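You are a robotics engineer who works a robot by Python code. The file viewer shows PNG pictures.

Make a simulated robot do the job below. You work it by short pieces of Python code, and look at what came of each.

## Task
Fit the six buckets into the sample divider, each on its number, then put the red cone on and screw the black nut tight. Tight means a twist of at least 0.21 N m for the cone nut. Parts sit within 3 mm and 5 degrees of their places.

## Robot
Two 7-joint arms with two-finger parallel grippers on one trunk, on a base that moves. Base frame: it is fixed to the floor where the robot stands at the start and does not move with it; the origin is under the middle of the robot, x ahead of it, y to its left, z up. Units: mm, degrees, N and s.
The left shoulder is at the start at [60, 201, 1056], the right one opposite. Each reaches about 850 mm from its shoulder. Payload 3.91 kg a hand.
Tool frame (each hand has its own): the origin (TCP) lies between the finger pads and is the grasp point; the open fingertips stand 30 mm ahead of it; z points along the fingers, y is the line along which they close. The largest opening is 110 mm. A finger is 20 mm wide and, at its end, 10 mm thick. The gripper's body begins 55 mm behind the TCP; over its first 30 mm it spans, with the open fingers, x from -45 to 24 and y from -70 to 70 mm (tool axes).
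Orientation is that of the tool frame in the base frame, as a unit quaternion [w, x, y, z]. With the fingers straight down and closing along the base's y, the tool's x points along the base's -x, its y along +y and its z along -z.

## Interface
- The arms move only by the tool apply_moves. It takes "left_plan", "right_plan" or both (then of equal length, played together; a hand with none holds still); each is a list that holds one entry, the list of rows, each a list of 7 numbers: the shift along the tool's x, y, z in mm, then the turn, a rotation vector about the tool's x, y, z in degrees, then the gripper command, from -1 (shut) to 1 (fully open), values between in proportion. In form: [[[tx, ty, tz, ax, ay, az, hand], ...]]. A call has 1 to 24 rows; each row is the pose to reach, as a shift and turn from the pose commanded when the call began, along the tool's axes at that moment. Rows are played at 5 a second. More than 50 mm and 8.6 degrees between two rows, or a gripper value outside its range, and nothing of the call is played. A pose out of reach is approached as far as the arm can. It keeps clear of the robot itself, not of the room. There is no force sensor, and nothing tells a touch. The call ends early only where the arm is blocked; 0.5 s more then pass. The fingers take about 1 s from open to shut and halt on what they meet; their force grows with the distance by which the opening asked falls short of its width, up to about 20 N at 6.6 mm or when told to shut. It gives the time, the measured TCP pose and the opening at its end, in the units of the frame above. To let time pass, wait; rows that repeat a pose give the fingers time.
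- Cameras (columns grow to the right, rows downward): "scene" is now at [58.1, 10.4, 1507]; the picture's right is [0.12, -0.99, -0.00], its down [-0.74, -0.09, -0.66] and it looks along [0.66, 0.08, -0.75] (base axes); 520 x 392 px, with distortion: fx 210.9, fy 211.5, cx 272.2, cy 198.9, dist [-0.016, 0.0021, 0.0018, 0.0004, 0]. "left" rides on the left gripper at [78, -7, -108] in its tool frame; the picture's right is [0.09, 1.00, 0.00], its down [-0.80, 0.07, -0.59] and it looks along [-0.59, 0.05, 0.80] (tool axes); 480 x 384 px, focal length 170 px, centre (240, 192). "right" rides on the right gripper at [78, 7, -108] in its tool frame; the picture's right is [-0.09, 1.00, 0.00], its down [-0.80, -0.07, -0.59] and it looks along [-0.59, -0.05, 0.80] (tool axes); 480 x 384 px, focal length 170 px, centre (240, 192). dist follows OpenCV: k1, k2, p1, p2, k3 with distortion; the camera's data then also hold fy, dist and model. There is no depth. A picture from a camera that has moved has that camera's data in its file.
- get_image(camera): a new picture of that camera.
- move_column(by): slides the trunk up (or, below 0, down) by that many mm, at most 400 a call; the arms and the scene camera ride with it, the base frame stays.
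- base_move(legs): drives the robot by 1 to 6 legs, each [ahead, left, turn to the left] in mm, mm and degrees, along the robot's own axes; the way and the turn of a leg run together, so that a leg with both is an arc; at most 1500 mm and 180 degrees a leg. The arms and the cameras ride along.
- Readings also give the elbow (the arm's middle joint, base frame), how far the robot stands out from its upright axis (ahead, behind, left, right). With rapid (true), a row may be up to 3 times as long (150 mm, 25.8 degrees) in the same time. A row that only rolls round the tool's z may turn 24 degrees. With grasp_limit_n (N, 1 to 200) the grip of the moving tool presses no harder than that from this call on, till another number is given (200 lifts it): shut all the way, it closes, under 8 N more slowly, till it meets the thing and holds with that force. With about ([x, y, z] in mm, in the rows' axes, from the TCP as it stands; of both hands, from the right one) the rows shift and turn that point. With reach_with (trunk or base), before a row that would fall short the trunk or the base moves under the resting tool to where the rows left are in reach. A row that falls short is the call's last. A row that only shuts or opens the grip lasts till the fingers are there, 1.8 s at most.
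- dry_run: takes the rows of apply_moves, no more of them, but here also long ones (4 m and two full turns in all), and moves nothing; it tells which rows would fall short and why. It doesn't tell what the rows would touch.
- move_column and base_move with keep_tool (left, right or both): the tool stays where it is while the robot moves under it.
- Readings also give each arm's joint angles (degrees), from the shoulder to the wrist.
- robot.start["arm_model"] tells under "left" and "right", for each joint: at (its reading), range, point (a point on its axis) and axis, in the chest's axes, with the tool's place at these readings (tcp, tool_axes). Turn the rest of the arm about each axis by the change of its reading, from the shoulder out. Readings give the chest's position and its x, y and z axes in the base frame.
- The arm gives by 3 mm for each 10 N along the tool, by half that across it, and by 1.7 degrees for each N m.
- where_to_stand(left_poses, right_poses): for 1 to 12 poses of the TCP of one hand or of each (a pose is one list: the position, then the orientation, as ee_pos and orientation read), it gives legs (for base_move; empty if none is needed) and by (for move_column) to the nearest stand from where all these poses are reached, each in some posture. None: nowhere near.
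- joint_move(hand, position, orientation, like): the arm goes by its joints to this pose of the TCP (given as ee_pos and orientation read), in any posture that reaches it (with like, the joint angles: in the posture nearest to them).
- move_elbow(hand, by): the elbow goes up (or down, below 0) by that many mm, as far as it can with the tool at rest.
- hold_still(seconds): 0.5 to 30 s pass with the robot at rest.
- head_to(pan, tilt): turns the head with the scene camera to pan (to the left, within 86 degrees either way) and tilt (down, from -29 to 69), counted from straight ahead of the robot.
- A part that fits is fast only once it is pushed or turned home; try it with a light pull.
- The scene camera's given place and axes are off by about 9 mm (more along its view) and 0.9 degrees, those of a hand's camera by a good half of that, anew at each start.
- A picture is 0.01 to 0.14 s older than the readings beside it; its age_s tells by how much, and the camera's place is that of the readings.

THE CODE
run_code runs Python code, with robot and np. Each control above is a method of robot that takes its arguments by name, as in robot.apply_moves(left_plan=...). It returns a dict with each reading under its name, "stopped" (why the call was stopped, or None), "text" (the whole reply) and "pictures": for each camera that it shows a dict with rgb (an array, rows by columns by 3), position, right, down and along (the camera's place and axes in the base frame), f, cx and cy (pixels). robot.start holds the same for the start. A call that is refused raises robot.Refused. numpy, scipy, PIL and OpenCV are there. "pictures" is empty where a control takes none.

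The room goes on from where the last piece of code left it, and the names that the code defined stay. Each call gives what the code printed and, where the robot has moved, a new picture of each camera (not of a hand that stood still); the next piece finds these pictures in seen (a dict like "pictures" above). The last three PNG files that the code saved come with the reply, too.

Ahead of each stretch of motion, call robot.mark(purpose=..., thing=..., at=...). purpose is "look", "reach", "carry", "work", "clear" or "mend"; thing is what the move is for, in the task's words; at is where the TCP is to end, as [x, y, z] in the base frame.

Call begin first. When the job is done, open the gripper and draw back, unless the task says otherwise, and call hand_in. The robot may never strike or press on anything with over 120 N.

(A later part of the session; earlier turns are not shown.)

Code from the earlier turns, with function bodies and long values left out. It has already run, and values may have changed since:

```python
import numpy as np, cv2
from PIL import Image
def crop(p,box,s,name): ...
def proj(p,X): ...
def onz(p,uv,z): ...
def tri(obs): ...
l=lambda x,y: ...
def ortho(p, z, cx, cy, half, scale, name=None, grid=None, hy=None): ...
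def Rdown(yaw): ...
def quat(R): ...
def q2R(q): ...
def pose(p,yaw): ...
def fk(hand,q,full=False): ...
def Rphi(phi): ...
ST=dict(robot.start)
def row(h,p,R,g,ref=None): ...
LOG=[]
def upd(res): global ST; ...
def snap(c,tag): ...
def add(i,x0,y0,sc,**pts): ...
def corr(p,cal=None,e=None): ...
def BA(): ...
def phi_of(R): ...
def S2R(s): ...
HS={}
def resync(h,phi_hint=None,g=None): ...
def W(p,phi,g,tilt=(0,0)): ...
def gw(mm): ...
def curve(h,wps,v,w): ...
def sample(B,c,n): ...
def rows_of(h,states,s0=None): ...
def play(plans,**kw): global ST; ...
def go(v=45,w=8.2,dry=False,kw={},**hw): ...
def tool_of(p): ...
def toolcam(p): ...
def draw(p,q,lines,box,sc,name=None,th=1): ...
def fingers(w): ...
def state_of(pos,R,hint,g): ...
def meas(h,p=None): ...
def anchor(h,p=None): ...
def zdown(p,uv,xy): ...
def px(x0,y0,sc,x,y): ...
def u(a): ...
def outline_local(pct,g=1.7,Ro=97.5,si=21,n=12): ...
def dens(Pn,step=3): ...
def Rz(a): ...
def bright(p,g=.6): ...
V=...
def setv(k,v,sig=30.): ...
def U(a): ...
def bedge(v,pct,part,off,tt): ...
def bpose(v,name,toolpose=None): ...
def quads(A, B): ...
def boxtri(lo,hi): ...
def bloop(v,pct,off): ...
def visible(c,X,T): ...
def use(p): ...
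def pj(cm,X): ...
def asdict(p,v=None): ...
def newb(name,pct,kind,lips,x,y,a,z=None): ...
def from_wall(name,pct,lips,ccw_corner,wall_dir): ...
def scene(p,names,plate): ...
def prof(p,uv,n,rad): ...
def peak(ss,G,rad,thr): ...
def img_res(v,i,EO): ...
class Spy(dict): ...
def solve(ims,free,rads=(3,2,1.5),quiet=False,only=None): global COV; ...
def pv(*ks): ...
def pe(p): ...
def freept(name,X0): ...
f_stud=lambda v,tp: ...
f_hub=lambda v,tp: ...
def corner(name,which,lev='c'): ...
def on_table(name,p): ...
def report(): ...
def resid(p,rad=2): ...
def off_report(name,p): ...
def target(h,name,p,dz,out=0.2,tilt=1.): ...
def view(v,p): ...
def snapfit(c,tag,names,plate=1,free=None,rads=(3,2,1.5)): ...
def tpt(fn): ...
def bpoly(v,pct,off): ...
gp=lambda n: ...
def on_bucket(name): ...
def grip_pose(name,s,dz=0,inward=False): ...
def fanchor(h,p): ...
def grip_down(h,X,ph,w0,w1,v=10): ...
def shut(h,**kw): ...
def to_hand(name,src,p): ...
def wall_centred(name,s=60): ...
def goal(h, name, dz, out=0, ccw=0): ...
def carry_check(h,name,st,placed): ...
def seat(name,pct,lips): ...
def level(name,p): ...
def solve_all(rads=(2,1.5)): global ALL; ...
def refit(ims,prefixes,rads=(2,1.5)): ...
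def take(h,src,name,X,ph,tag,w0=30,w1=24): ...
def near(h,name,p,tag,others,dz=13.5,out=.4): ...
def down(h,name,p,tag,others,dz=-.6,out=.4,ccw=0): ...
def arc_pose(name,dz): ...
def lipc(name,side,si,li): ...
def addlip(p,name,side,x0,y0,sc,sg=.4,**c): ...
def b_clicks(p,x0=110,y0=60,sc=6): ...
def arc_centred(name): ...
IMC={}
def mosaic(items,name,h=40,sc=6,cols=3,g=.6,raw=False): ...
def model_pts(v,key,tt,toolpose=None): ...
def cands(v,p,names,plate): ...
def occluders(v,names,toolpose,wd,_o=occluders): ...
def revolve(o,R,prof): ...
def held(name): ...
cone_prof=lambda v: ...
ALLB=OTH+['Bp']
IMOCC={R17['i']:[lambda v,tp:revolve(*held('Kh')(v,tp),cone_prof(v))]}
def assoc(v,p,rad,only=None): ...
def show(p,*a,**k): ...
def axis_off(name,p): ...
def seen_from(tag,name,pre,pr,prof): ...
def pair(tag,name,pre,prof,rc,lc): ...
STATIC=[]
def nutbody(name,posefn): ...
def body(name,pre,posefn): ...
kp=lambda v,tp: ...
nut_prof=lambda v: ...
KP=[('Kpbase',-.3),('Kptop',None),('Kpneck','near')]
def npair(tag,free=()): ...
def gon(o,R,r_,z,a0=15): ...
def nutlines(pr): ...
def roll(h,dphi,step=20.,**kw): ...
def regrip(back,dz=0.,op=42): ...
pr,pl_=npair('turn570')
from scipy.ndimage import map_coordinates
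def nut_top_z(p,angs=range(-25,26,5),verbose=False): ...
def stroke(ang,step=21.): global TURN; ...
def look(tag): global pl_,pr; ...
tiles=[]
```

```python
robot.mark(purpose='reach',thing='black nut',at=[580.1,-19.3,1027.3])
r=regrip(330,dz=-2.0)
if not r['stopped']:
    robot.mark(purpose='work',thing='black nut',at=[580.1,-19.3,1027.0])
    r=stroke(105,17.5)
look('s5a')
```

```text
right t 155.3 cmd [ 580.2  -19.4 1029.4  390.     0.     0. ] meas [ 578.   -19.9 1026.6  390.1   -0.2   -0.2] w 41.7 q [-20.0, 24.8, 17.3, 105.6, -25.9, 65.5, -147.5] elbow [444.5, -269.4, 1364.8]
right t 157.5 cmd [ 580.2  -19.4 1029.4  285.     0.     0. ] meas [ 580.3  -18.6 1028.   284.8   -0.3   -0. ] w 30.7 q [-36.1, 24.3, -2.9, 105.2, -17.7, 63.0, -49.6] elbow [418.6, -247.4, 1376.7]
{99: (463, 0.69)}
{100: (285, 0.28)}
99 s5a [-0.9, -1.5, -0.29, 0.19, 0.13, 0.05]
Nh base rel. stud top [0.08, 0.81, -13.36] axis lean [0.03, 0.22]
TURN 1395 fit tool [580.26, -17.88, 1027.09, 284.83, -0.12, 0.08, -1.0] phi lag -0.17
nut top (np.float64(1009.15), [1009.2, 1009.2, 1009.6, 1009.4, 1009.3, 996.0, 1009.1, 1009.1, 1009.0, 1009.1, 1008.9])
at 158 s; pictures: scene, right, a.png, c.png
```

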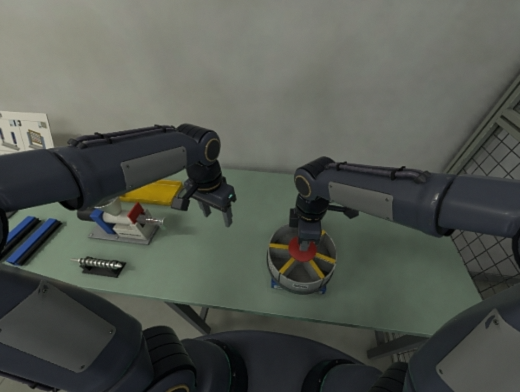

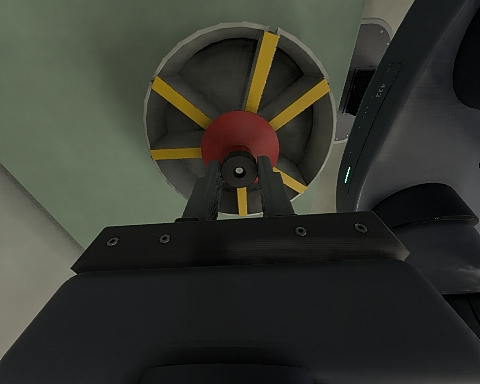

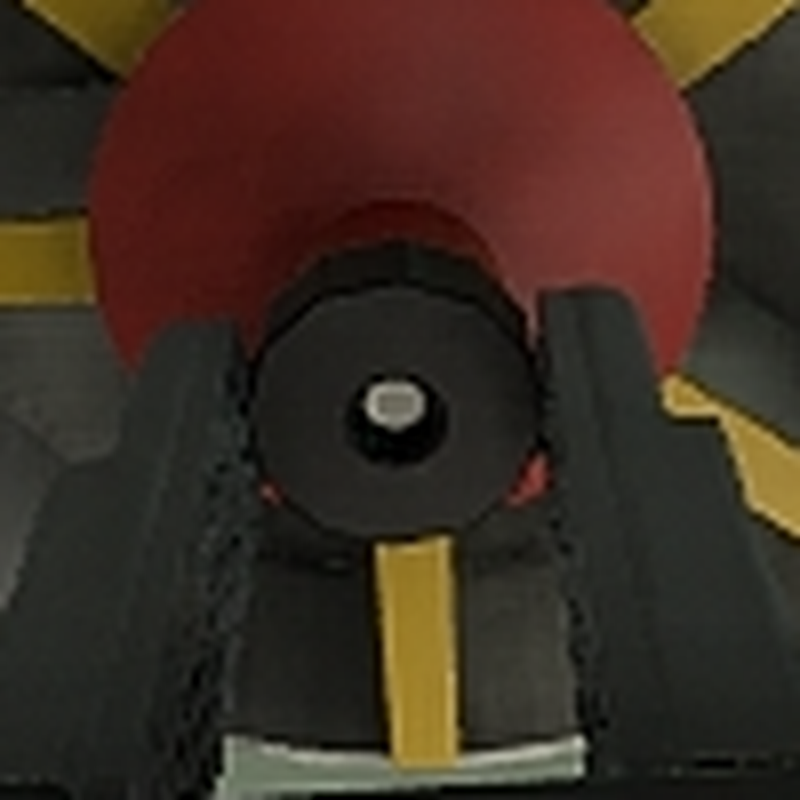

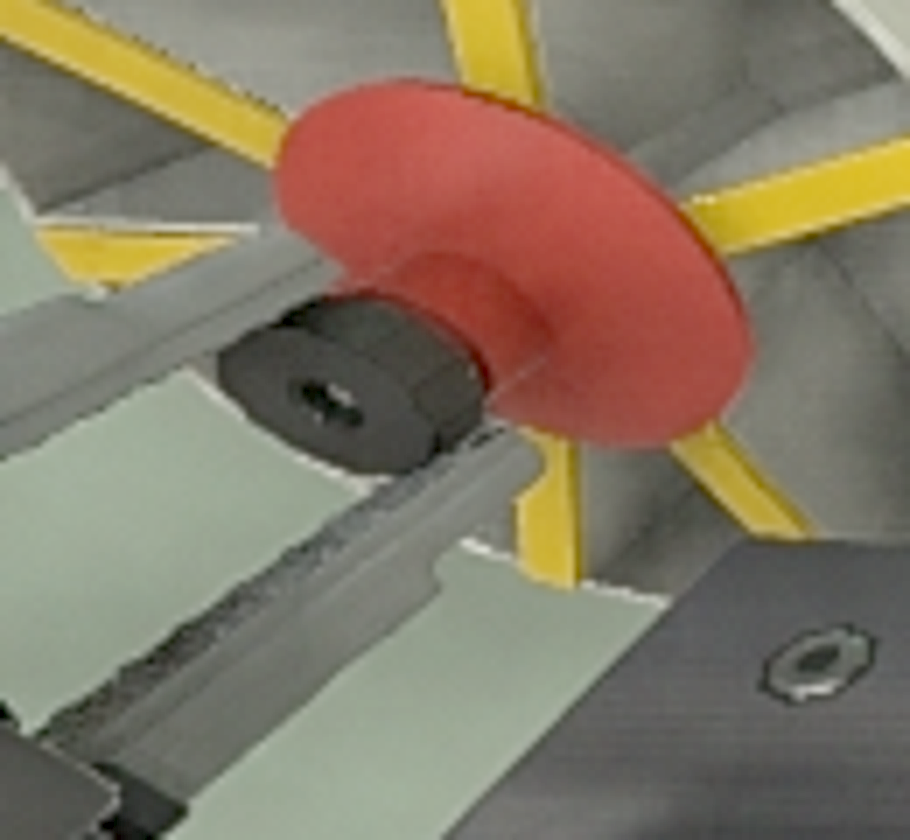

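```python
robot.mark(purpose='work',thing='black nut',at=[580.1,-19.3,1026.8])
r=stroke(135,17.5)
look('s5b')
```

```text
right t 159.6 cmd [ 580.2  -19.4 1029.4  150.     0.     0. ] meas [ 578.6  -18.3 1027.4  150.6   -0.3   -0.1] w 30.8 q [-57.7, 27.1, -30.8, 105.5, -4.9, 60.7, 72.7] elbow [379.8, -207.0, 1387.0]
{101: (411, 0.58)}
{102: (284, 0.3)}
101 s5b [-1.05, 0.97, -1.2, -0.13, -0.11, -0.21]
Nh base rel. stud top [-1.53, 1.22, -13.34] axis lean [-0.1, 0.23]
TURN 1530 fit tool [578.88, -18.33, 1027.12, 150.41, -0.26, -0.21, -1.0] phi lag 0.41
nut top (np.float64(1009.12), [1008.9, 1009.2, 1009.6, 1009.3, 1009.1, 1009.2, 1009.0, 1008.6, 1008.8, 1009.1])
at 160 s; pictures: scene, right, a.png, c.png
```

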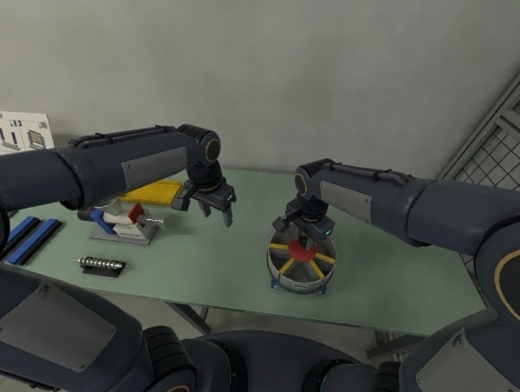

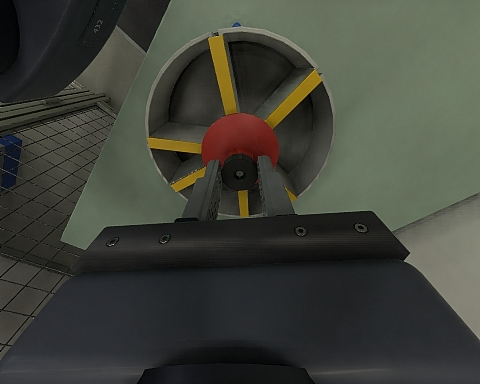

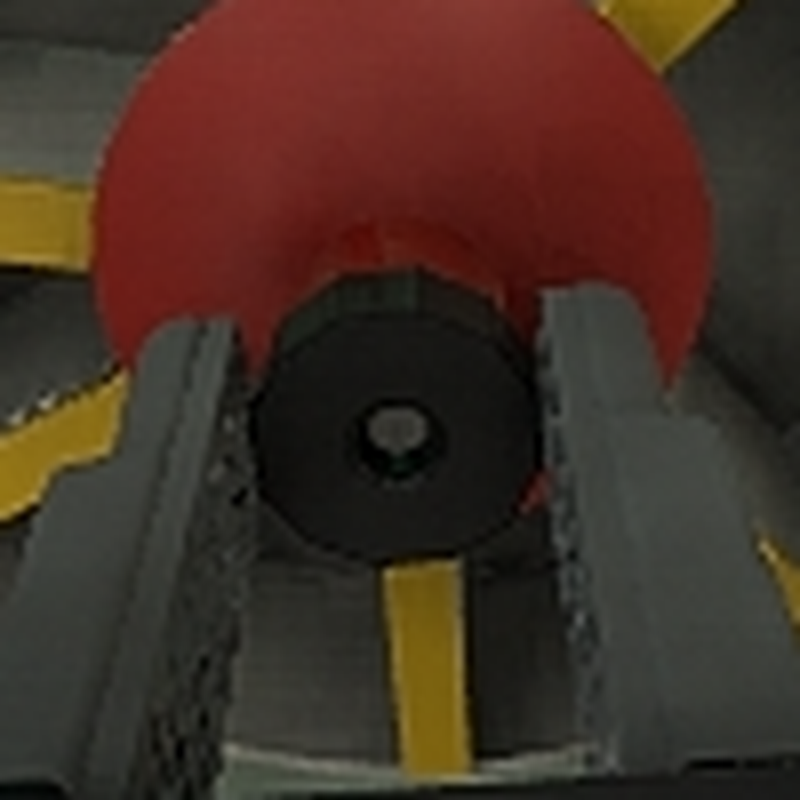

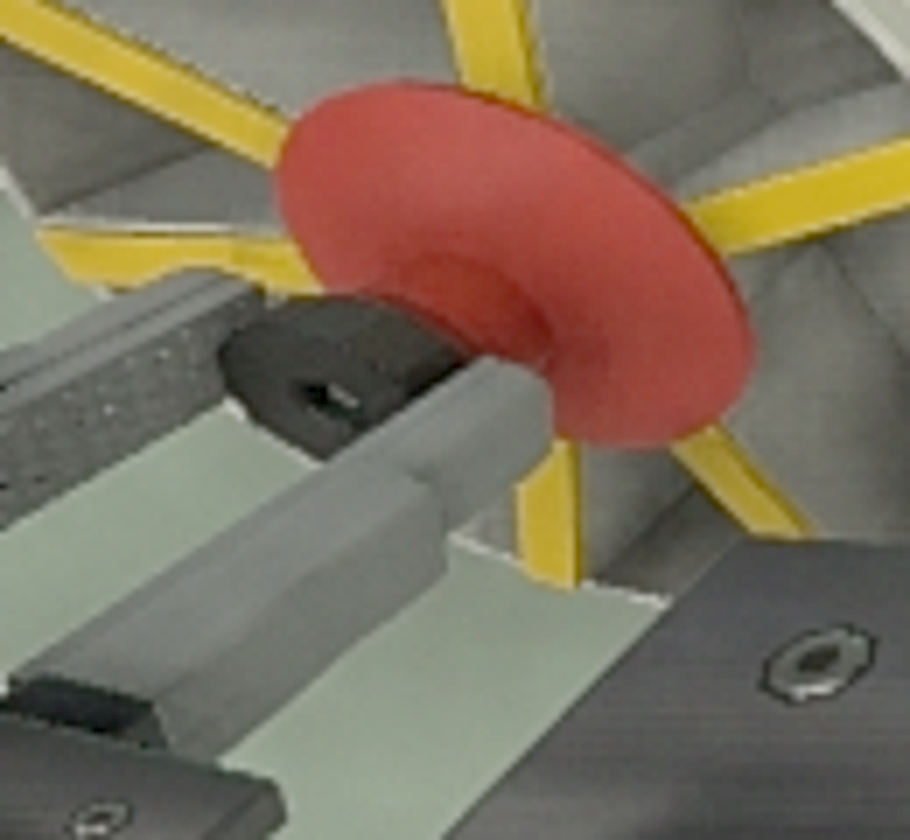

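```python
def nut_angle(p,ztop):
    q=asdict(p); cm,(t,Rt)=view(V,p); ph=state_of(t,Rt,p['st_phi'] if 'st_phi' in p else 0,-1)[3]
    C=np.array([V['cx'],V['cy'],ztop-10.8]); red=p['rgb'][...,0].astype(float)-p['rgb'][...,1]
    A=np.arange(-42,42.1,1.5); rr=np.arange(12,19.5,0.05); rs=[]
    for a in A:
        uv=proj(q,C+rr[:,None]*u(ph+a)); v=map_coordinates(p['rgb'][...,0].astype(float),[uv[:,1],uv[:,0]],order=1)
        lo=np.median(v[rr<13.5]); hi=np.median(v[rr>18]); k=np.where(v>(lo+hi)/2)[0]; rs.append(rr[k[0]] if len(k) else np.nan)
    rs=np.array(rs); th=np.radians(ph+A); ok=np.isfinite(rs); a=np.radians(A)
    M=np.c_[np.ones_like(a),a,a*a,np.cos(12*th),np.sin(12*th)]
    c=np.linalg.lstsq(M[ok],rs[ok],rcond=None)[0]
    ang=np.degrees(np.arctan2(c[4],c[3]))/12%30
    return dict(hand=round(ph%360,1),corner_base=round(ang,1),corner_in_hand=round((ang-ph)%30,1),amp=round(np.hypot(c[3],c[4]),2))
for i,zt in [(84,1012),(86,1010.85),(88,1010.65),(91,1010.3),(93,1010.1),(95,1009.85),(97,1009.5),(99,1009.15),(101,1009.0)]:
    print(i,LOG[i].get('tag'),nut_angle(LOG[i],zt))
robot.mark(purpose='work',thing='black nut',at=[580.1,-19.3,1027.0])
prE=pr; plE=pl_
r=stroke(15,5)
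look('snug')
print(nut_angle(pr,1009.0))
```

```text
84 turn570 {'hand': np.float64(119.6), 'corner_base': np.float64(11.3), 'corner_in_hand': np.float64(11.7), 'amp': np.float64(0.29)}
86 s3 {'hand': np.float64(119.8), 'corner_base': np.float64(9.8), 'corner_in_hand': np.float64(10.0), 'amp': np.float64(0.36)}
88 s3b {'hand': np.float64(60.0), 'corner_base': np.float64(12.4), 'corner_in_hand': np.float64(12.3), 'amp': np.float64(0.16)}
91 s4a {'hand': np.float64(299.9), 'corner_base': np.float64(17.3), 'corner_in_hand': np.float64(17.4), 'amp': np.float64(0.49)}
93 s4b {'hand': np.float64(239.8), 'corner_base': np.float64(19.8), 'corner_in_hand': np.float64(19.9), 'amp': np.float64(0.28)}
95 s4c {'hand': np.float64(164.8), 'corner_base': np.float64(5.7), 'corner_in_hand': np.float64(20.9), 'amp': np.float64(0.11)}
97 s4d {'hand': np.float64(60.0), 'corner_base': np.float64(21.7), 'corner_in_hand': np.float64(21.7), 'amp': np.float64(0.18)}
99 s5a {'hand': np.float64(284.8), 'corner_base': np.float64(9.6), 'corner_in_hand': np.float64(24.8), 'amp': np.float64(0.44)}
101 s5b {'hand': np.float64(150.4), 'corner_base': np.float64(16.1), 'corner_in_hand': np.float64(15.7), 'amp': np.float64(0.24)}
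right t 160.7 cmd [ 580.2  -19.4 1029.4  135.     0.     0. ] meas [ 578.9  -17.9 1027.4  135.2   -0.2   -0.3] w 30.7 q [-61.9, 28.2, -36.3, 105.5, -2.0, 60.6, 85.6] elbow [370.6, -196.9, 1386.5]
{103: (397, 0.54)}
{104: (284, 0.28)}
103 snug [-1.12, -0.13, -1.01, -0.21, -0.02, -0.12]
Nh base rel. stud top [-1.09, 1.67, -13.19] axis lean [-0.23, 0.35]
TURN 1545 fit tool [579.13, -17.88, 1027.27, 135.13, -0.4, -0.33, -1.0] phi lag 0.13
nut top (np.float64(1009.0), [1009.0, 1009.0, 1009.0, 1009.2, 995.6, 1009.1, 1009.0, 1008.7, 1008.9, 1008.8, 1008.9])
{'hand': np.float64(135.1), 'corner_base': np.float64(15.7), 'corner_in_hand': np.float64(0.5), 'amp': np.float64(0.23)}
at 161 s; pictures: scene, right, a.png, c.png
```

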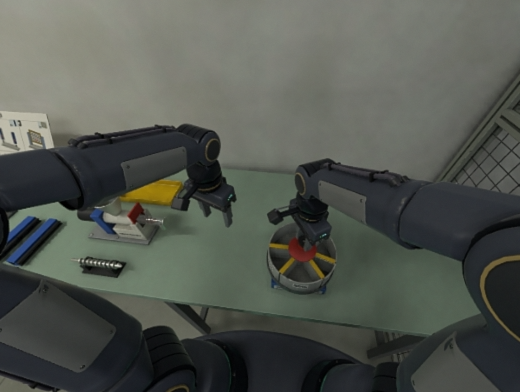

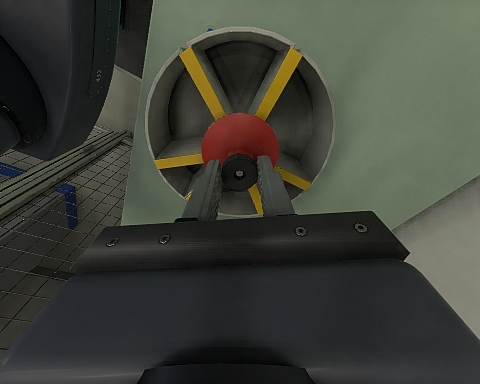

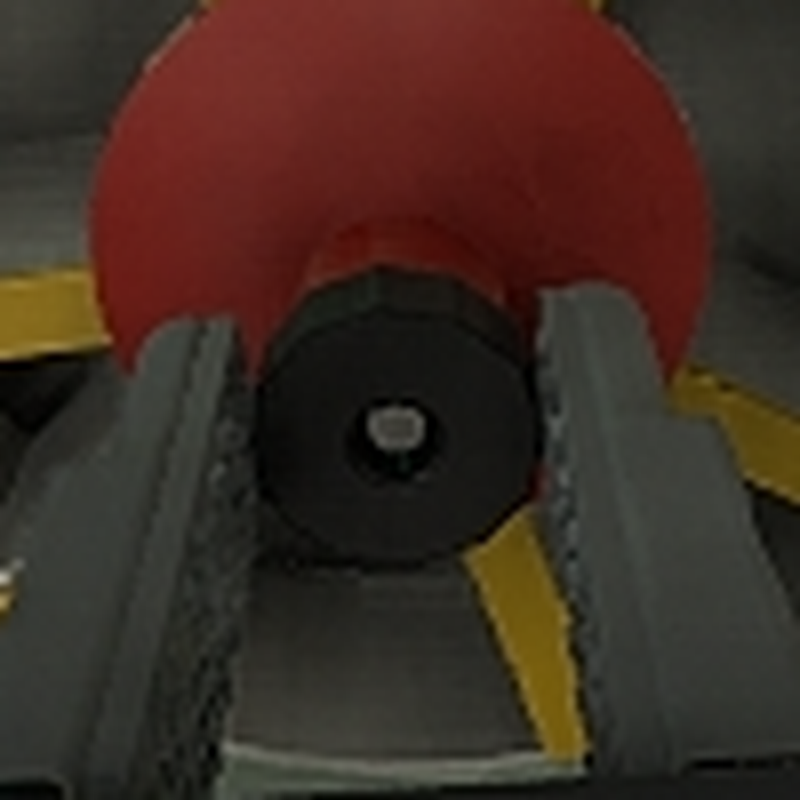

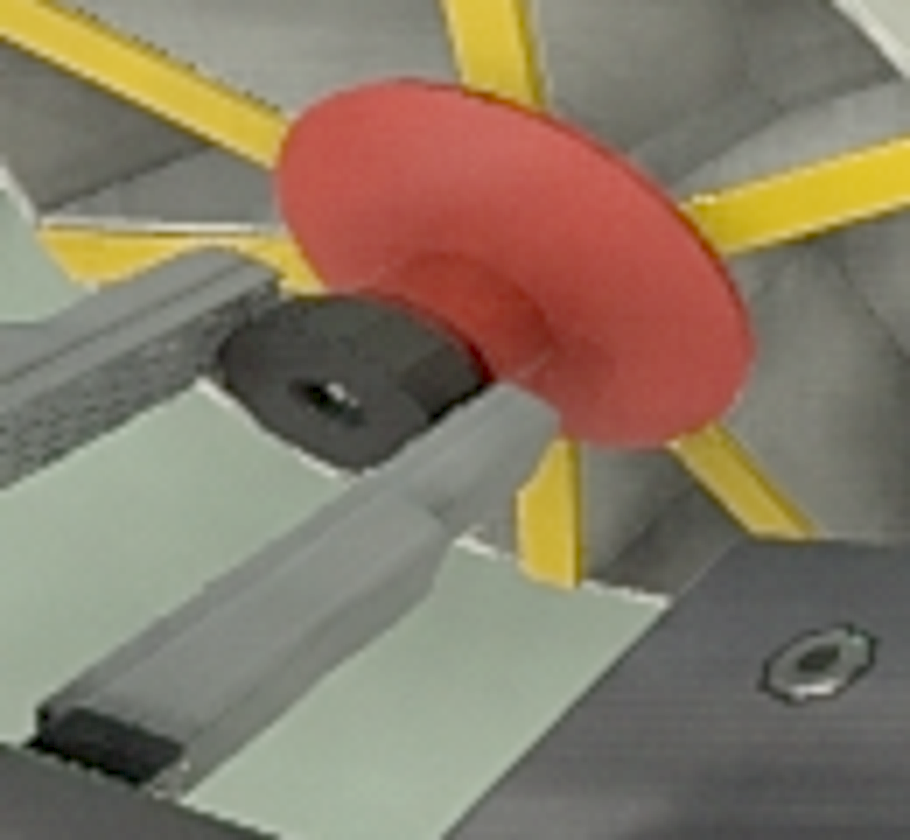

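```python
prF=pr; plF=pl_
cm,(t0,R0)=view(V,prF); z0r=ST['right_ee_pos'][2]
robot.mark(purpose='work',thing='black nut',at=[580.1,-19.3,1028.5])
s=HS['right'].copy()
play({'right':np.array([s+np.r_[0,0,2.2,0,0,0,0],s+np.r_[0,0,4.4,0,0,0,0],s+np.r_[0,0,6.5,0,0,0,0]])})
look('pull')
cm,(t1,R1)=view(V,pr); print('hand rose',round(t1[2]-t0[2],2),'reading',round(ST['right_ee_pos'][2]-z0r,2),'of 6.5 ->',round((6.5-(t1[2]-t0[2]))/0.3,1),'N')
print(nut_angle(pr,1009.0))
```

```text
right t 161.6 cmd [ 580.2  -19.4 1035.9  135.     0.     0. ] meas [ 579.   -18.8 1028.5  134.6   -0.3   -0.1] w 30.8 q [-62.1, 28.0, -36.4, 105.4, -2.1, 60.9, 86.3] elbow [369.8, -199.1, 1385.6]
{105: (401, 0.53)}
{106: (288, 0.29)}
105 pull [-0.72, 0.38, -1.61, -0.18, -0.08, -0.12]
Nh base rel. stud top [-1.04, 1.66, -12.32] axis lean [-0.09, 0.46]
TURN 1545 fit tool [579.26, -17.82, 1028.13, 134.56, -0.52, -0.19, -1.0] phi lag -0.44
nut top (np.float64(1008.9), [1009.1, 1009.0, 1009.0, 1009.2, 995.7, 996.2, 1008.8, 1008.9, 1008.9, 1008.9, 1009.0])
hand rose 0.87 reading 1.1 of 6.5 -> 18.8 N
{'hand': np.float64(134.6), 'corner_base': np.float64(15.8), 'corner_in_hand': np.float64(1.3), 'amp': np.float64(0.19)}
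at 162 s; pictures: scene, a.png, c.png
```

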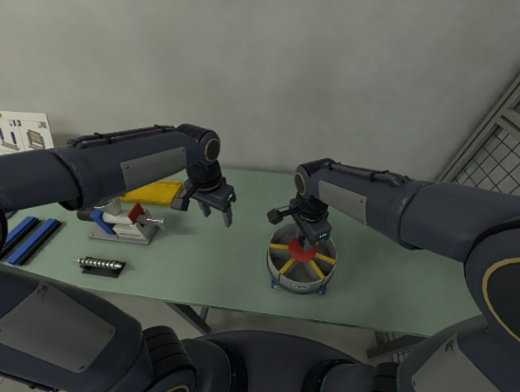

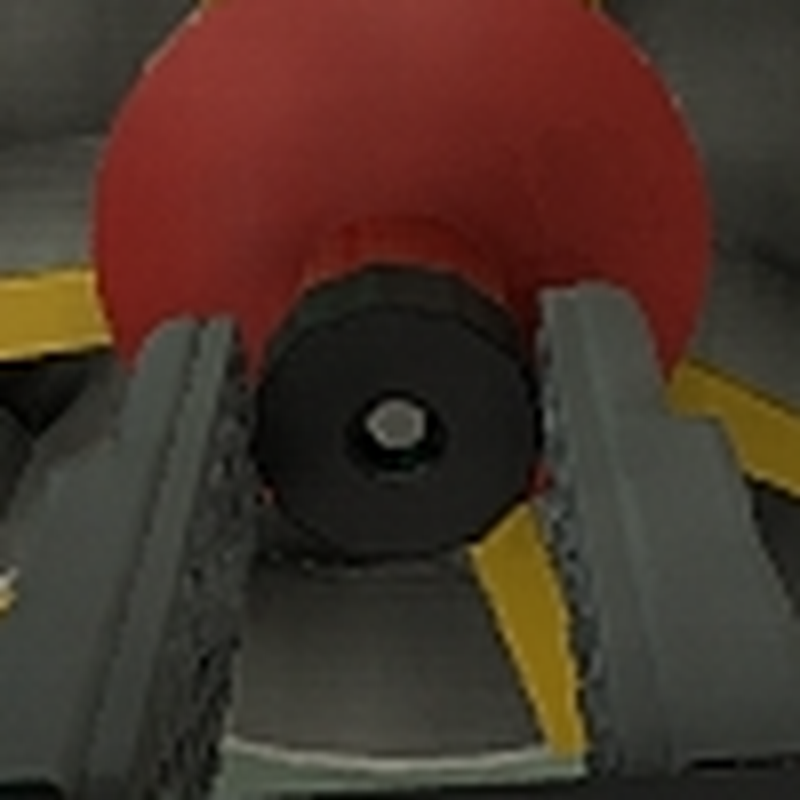

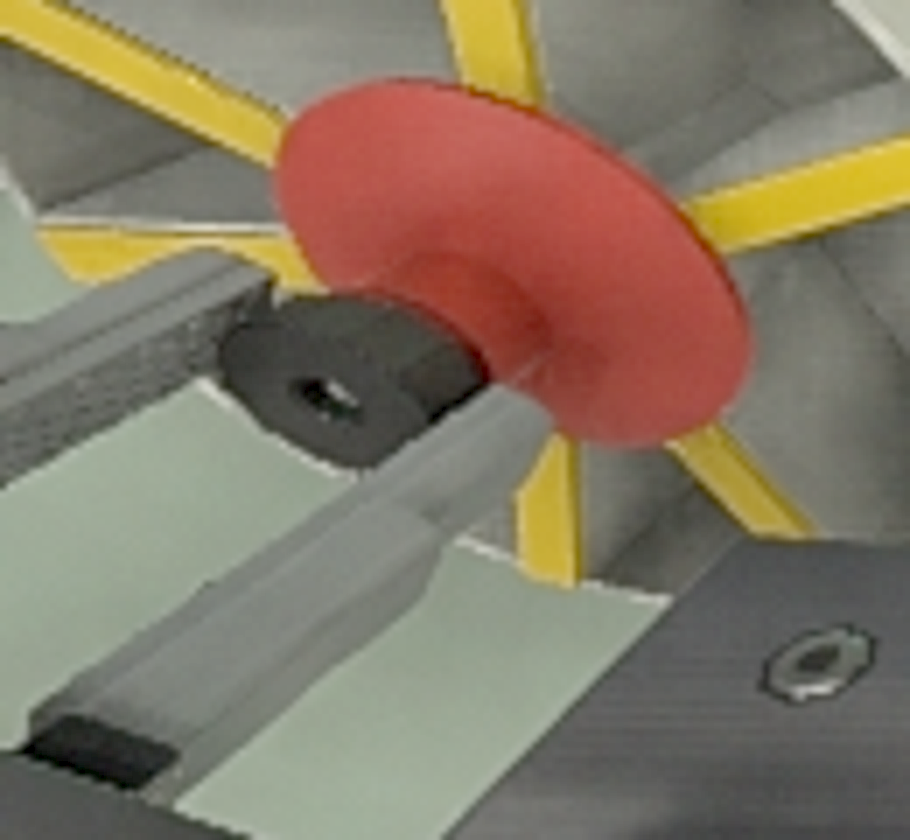

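```python
robot.mark(purpose='clear',thing='black nut',at=[535,-95,1135])
s=HS['right'].copy(); s[6]=gw(50)
play({'right':np.array([s])})
go(right=[W([580,-19.4,1075],135,gw(70)),W([535,-95,1135],150,gw(80))],v=25)
pr=snap('right','final'); pr['i']=len(LOG)-1; scene(pr,ALLB,1); IMC[pr['i']]=KP; IMOCC[pr['i']]=STATIC
pl_=snap('left','final'); pl_['i']=len(LOG)-1; scene(pl_,ALLB,1); IMC[pl_['i']]=KP; IMOCC[pl_['i']]=STATIC
ps=snap('scene','final')
refit([pr],[],rads=(3,2,1.5)); refit([pl_],[],rads=(2,1.5))
print(nut_top_z(pl_))
uv=proj(asdict(pr),np.array([[V['cx'],V['cy'],965.]]))[0]; print(uv)
crop(pr,(int(uv[0])-85,int(uv[1])-85,int(uv[0])+85,int(uv[1])+85),5,'a.png')
crop(pl_,(0,90,170,240),6,'b.png')
crop(ps,(255,215,350,305),9,'c.png')
```

```text
right t 162.5 cmd [ 580.2  -19.4 1035.9  135.     0.     0. ] meas [ 579.7  -18.8 1034.   135.    -0.3   -0. ] w 49.8 q [-62.1, 27.8, -36.4, 104.8, -2.2, 61.8, 85.8] elbow [370.5, -197.8, 1383.8]
right t 164.7 cmd [ 535.  -95. 1135.  150.    0.    0.] meas [ 533.3  -94.4 1133.3  149.9   -0.1   -0.3] w 79.8 q [-69.7, 4.5, -35.4, 106.2, -14.5, 81.7, 79.9] elbow [330.0, -329.1, 1385.1]
{107: (487, 0.38)}
{108: (313, 0.27)}
(np.float64(1008.9), [1008.8, 1008.9, 1009.0, 1009.0, 1009.1, 1008.7, 1008.9, 1008.8, 1008.6, 1009.1, 1008.6])
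[297.4 120.2]
at 165 s; pictures: scene, right, a.png, b.png, c.png
```

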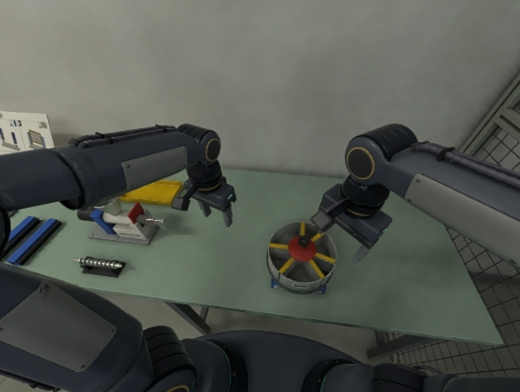

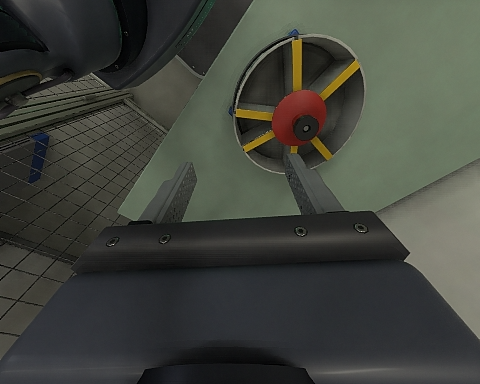

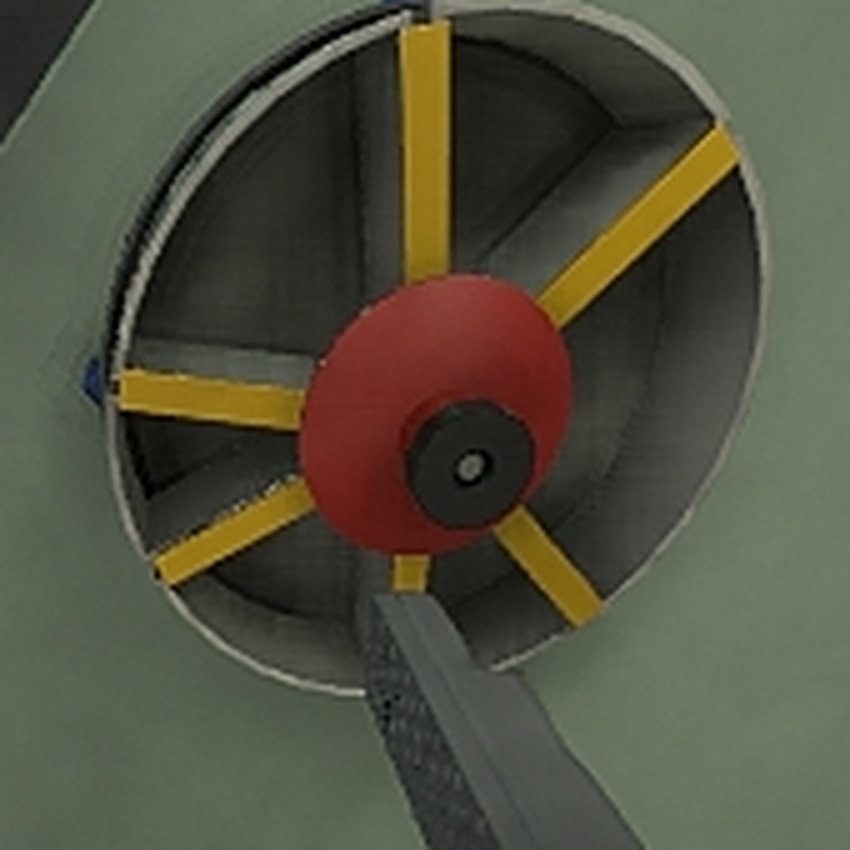

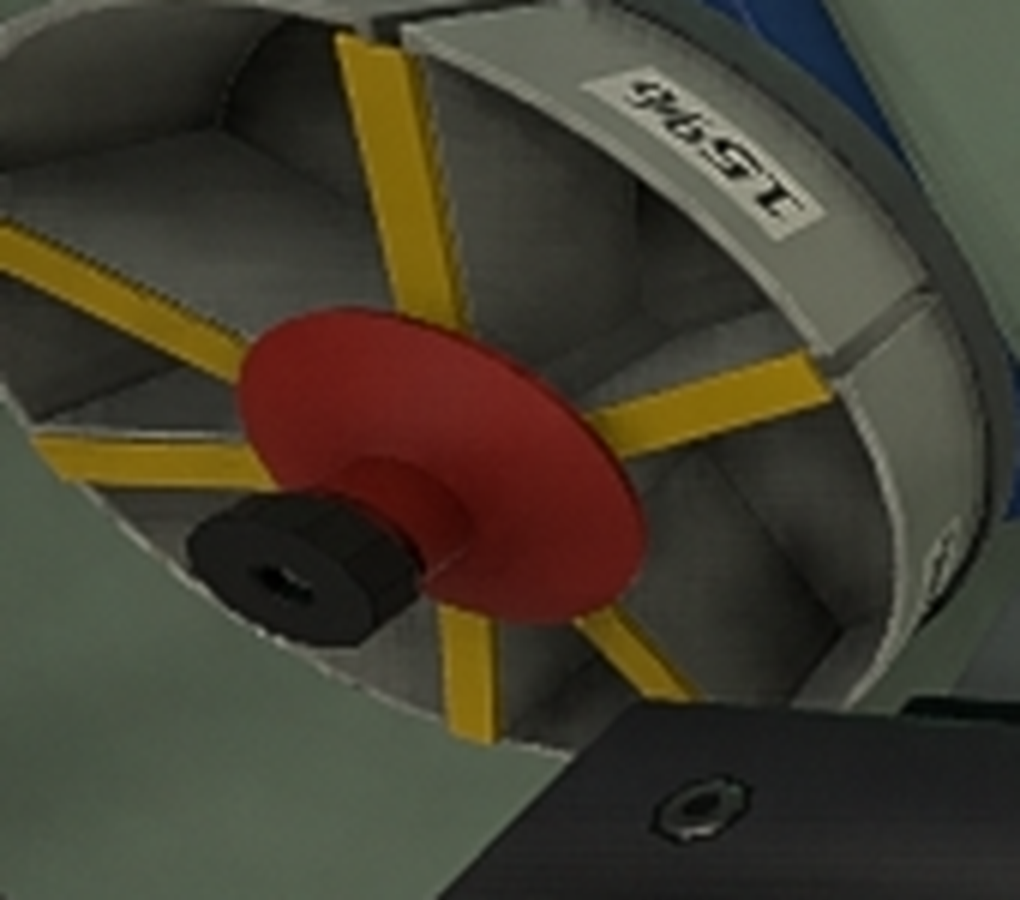

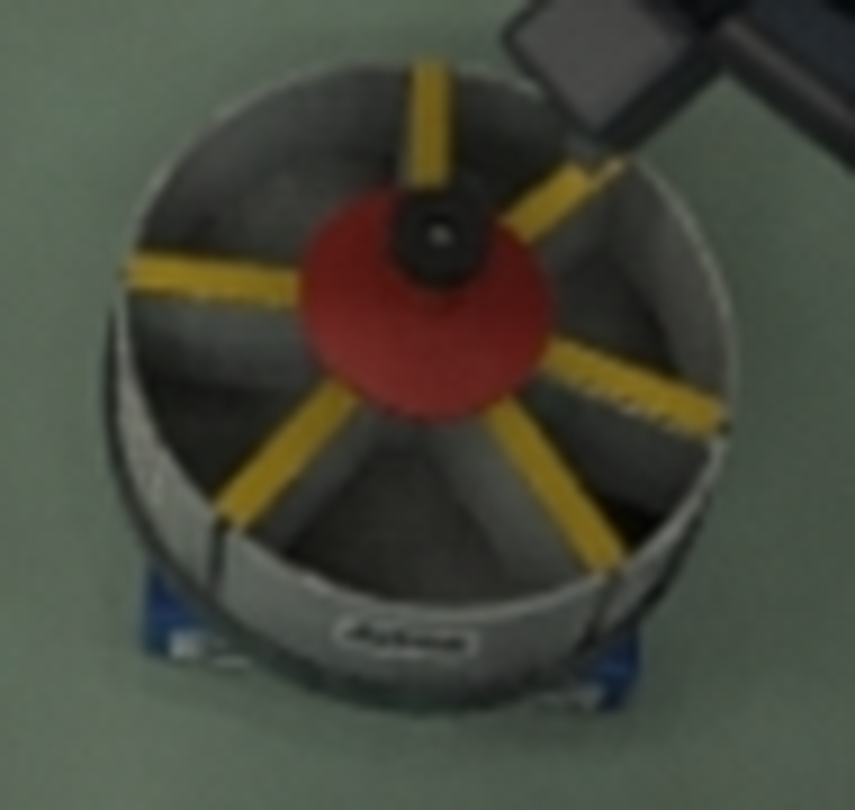

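```python
V0=dict(V)
try:
    refit([pr,pl_,LOG[99],LOG[101],LOG[97],LOG[93]],ALLB+['Kp'],rads=(2,1.5))
except Exception as e: print('err',e)
for n in ALLB:
    try: off_report(n,pr)
    except Exception as e: print(n,e)
print({k:round(V[k]-V0[k],2) for k in V if abs(V[k]-V0[k])>0.3 and k[:2] in ALLB+['Kp']})
print('cone',[round(V[k],2) for k in ('Kpx','Kpy','Kpz')],'axis',round(V['cx'],2),round(V['cy'],2))
sc=[p for p in LOG if p.get('cam')=='scene']; print([(p.get('tag')) for p in sc])
a=Image.fromarray(robot.start['pictures']['scene']['rgb']).resize((780,588),Image.LANCZOS); b=Image.fromarray(ps['rgb']).resize((780,588),Image.LANCZOS)
Image.fromarray(np.vstack([np.array(a),np.array(b)])).save('a.png')
```

```text
{107: (485, 0.35), 108: (314, 0.26), 99: (467, 0.5), 101: (409, 0.51), 97: (447, 0.63), 93: (426, 0.45)}
Ap offset at middle (out,ccw,up) [-0.05, 0.01, -0.4] tilt,yaw [0.21, -0.15, -0.26]
   gaps ccw rib [1.06, 1.41] cw rib [1.32, 0.97] rim [0.55, 0.72, 0.87] heights [-0.5, -0.1, -0.5, -0.5, -0.3]
Fp offset at middle (out,ccw,up) [1.36, -0.34, -0.36] tilt,yaw [-0.13, 0.2, -0.33]
   gaps ccw rib [1.74, 2.2] cw rib [1.54, 1.08] rim [-0.64, -0.69, -0.63] heights [-0.2, -0.5, -0.2, -0.4, -0.5]
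Ep offset at middle (out,ccw,up) [0.26, 0.15, -0.44] tilt,yaw [-0.3, 0.49, 0.27]
   gaps ccw rib [1.37, 1.0] cw rib [1.34, 1.71] rim [0.52, 0.41, 0.38] heights [-0.1, -0.9, -0.0, -0.4, -0.8]
Cp offset at middle (out,ccw,up) [-0.12, -0.76, 0.34] tilt,yaw [-0.01, 0.14, 0.29]
   gaps ccw rib [2.06, 1.67] cw rib [0.29, 0.68] rim [1.14, 0.78, 0.41] heights [0.4, 0.3, 0.4, 0.3, 0.2]
Dp offset at middle (out,ccw,up) [-0.69, -0.53, -0.47] tilt,yaw [0.2, 0.35, 0.17]
   gaps ccw rib [1.16, 0.95] cw rib [0.3, 0.52] rim [1.65, 1.36, 0.68] heights [-0.2, -0.3, -0.3, -0.8, -0.7]
Bp offset at middle (out,ccw,up) [-0.69, -0.27, 0.31] tilt,yaw [-0.15, 0.24, -0.26]
   gaps ccw rib [0.99, 1.35] cw rib [0.82, 0.46] rim [1.3, 1.36, 1.29] heights [0.5, 0.1, 0.5, 0.3, 0.2]
{'Apy': -0.71, 'Apa': -0.7, 'Fpy': -0.49, 'Fpz': 0.3, 'Epx': -0.5, 'Epy': -0.47, 'Epz': 0.35, 'Cpx': -0.82, 'Cpy': -0.38, 'Cpz': 0.46, 'Dpx': np.float64(-0.44), 'Dpy': np.float64(-0.34), 'Bpy': -0.68, 'Kpy': -0.35}
cone [580.13, -19.58, 965.14] axis 580.13 -19.33
['start', 'stand', 'toA', 'atA', 'hovA', 'overF', 'overE', 'overC', 'overD', 'overB', 'allIn', 'final']
at 165 s; pictures: a.png
```

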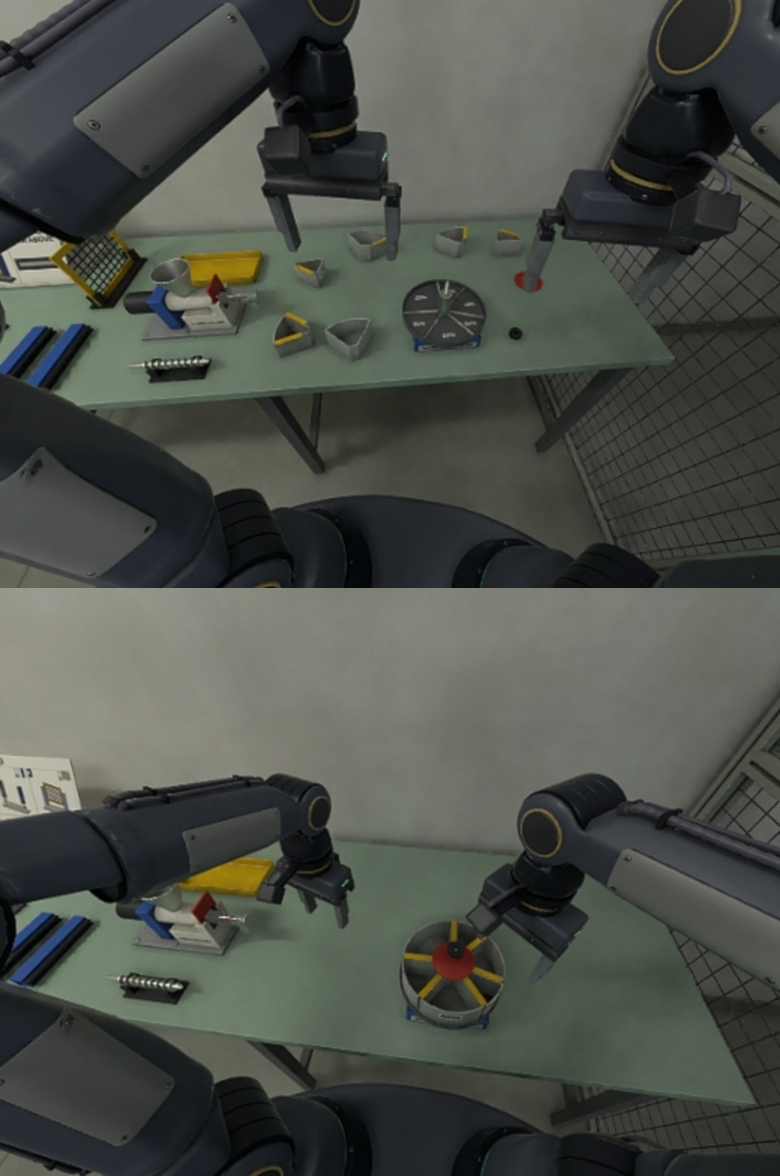

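Request:
hand_in()

```text
Handed in.
```

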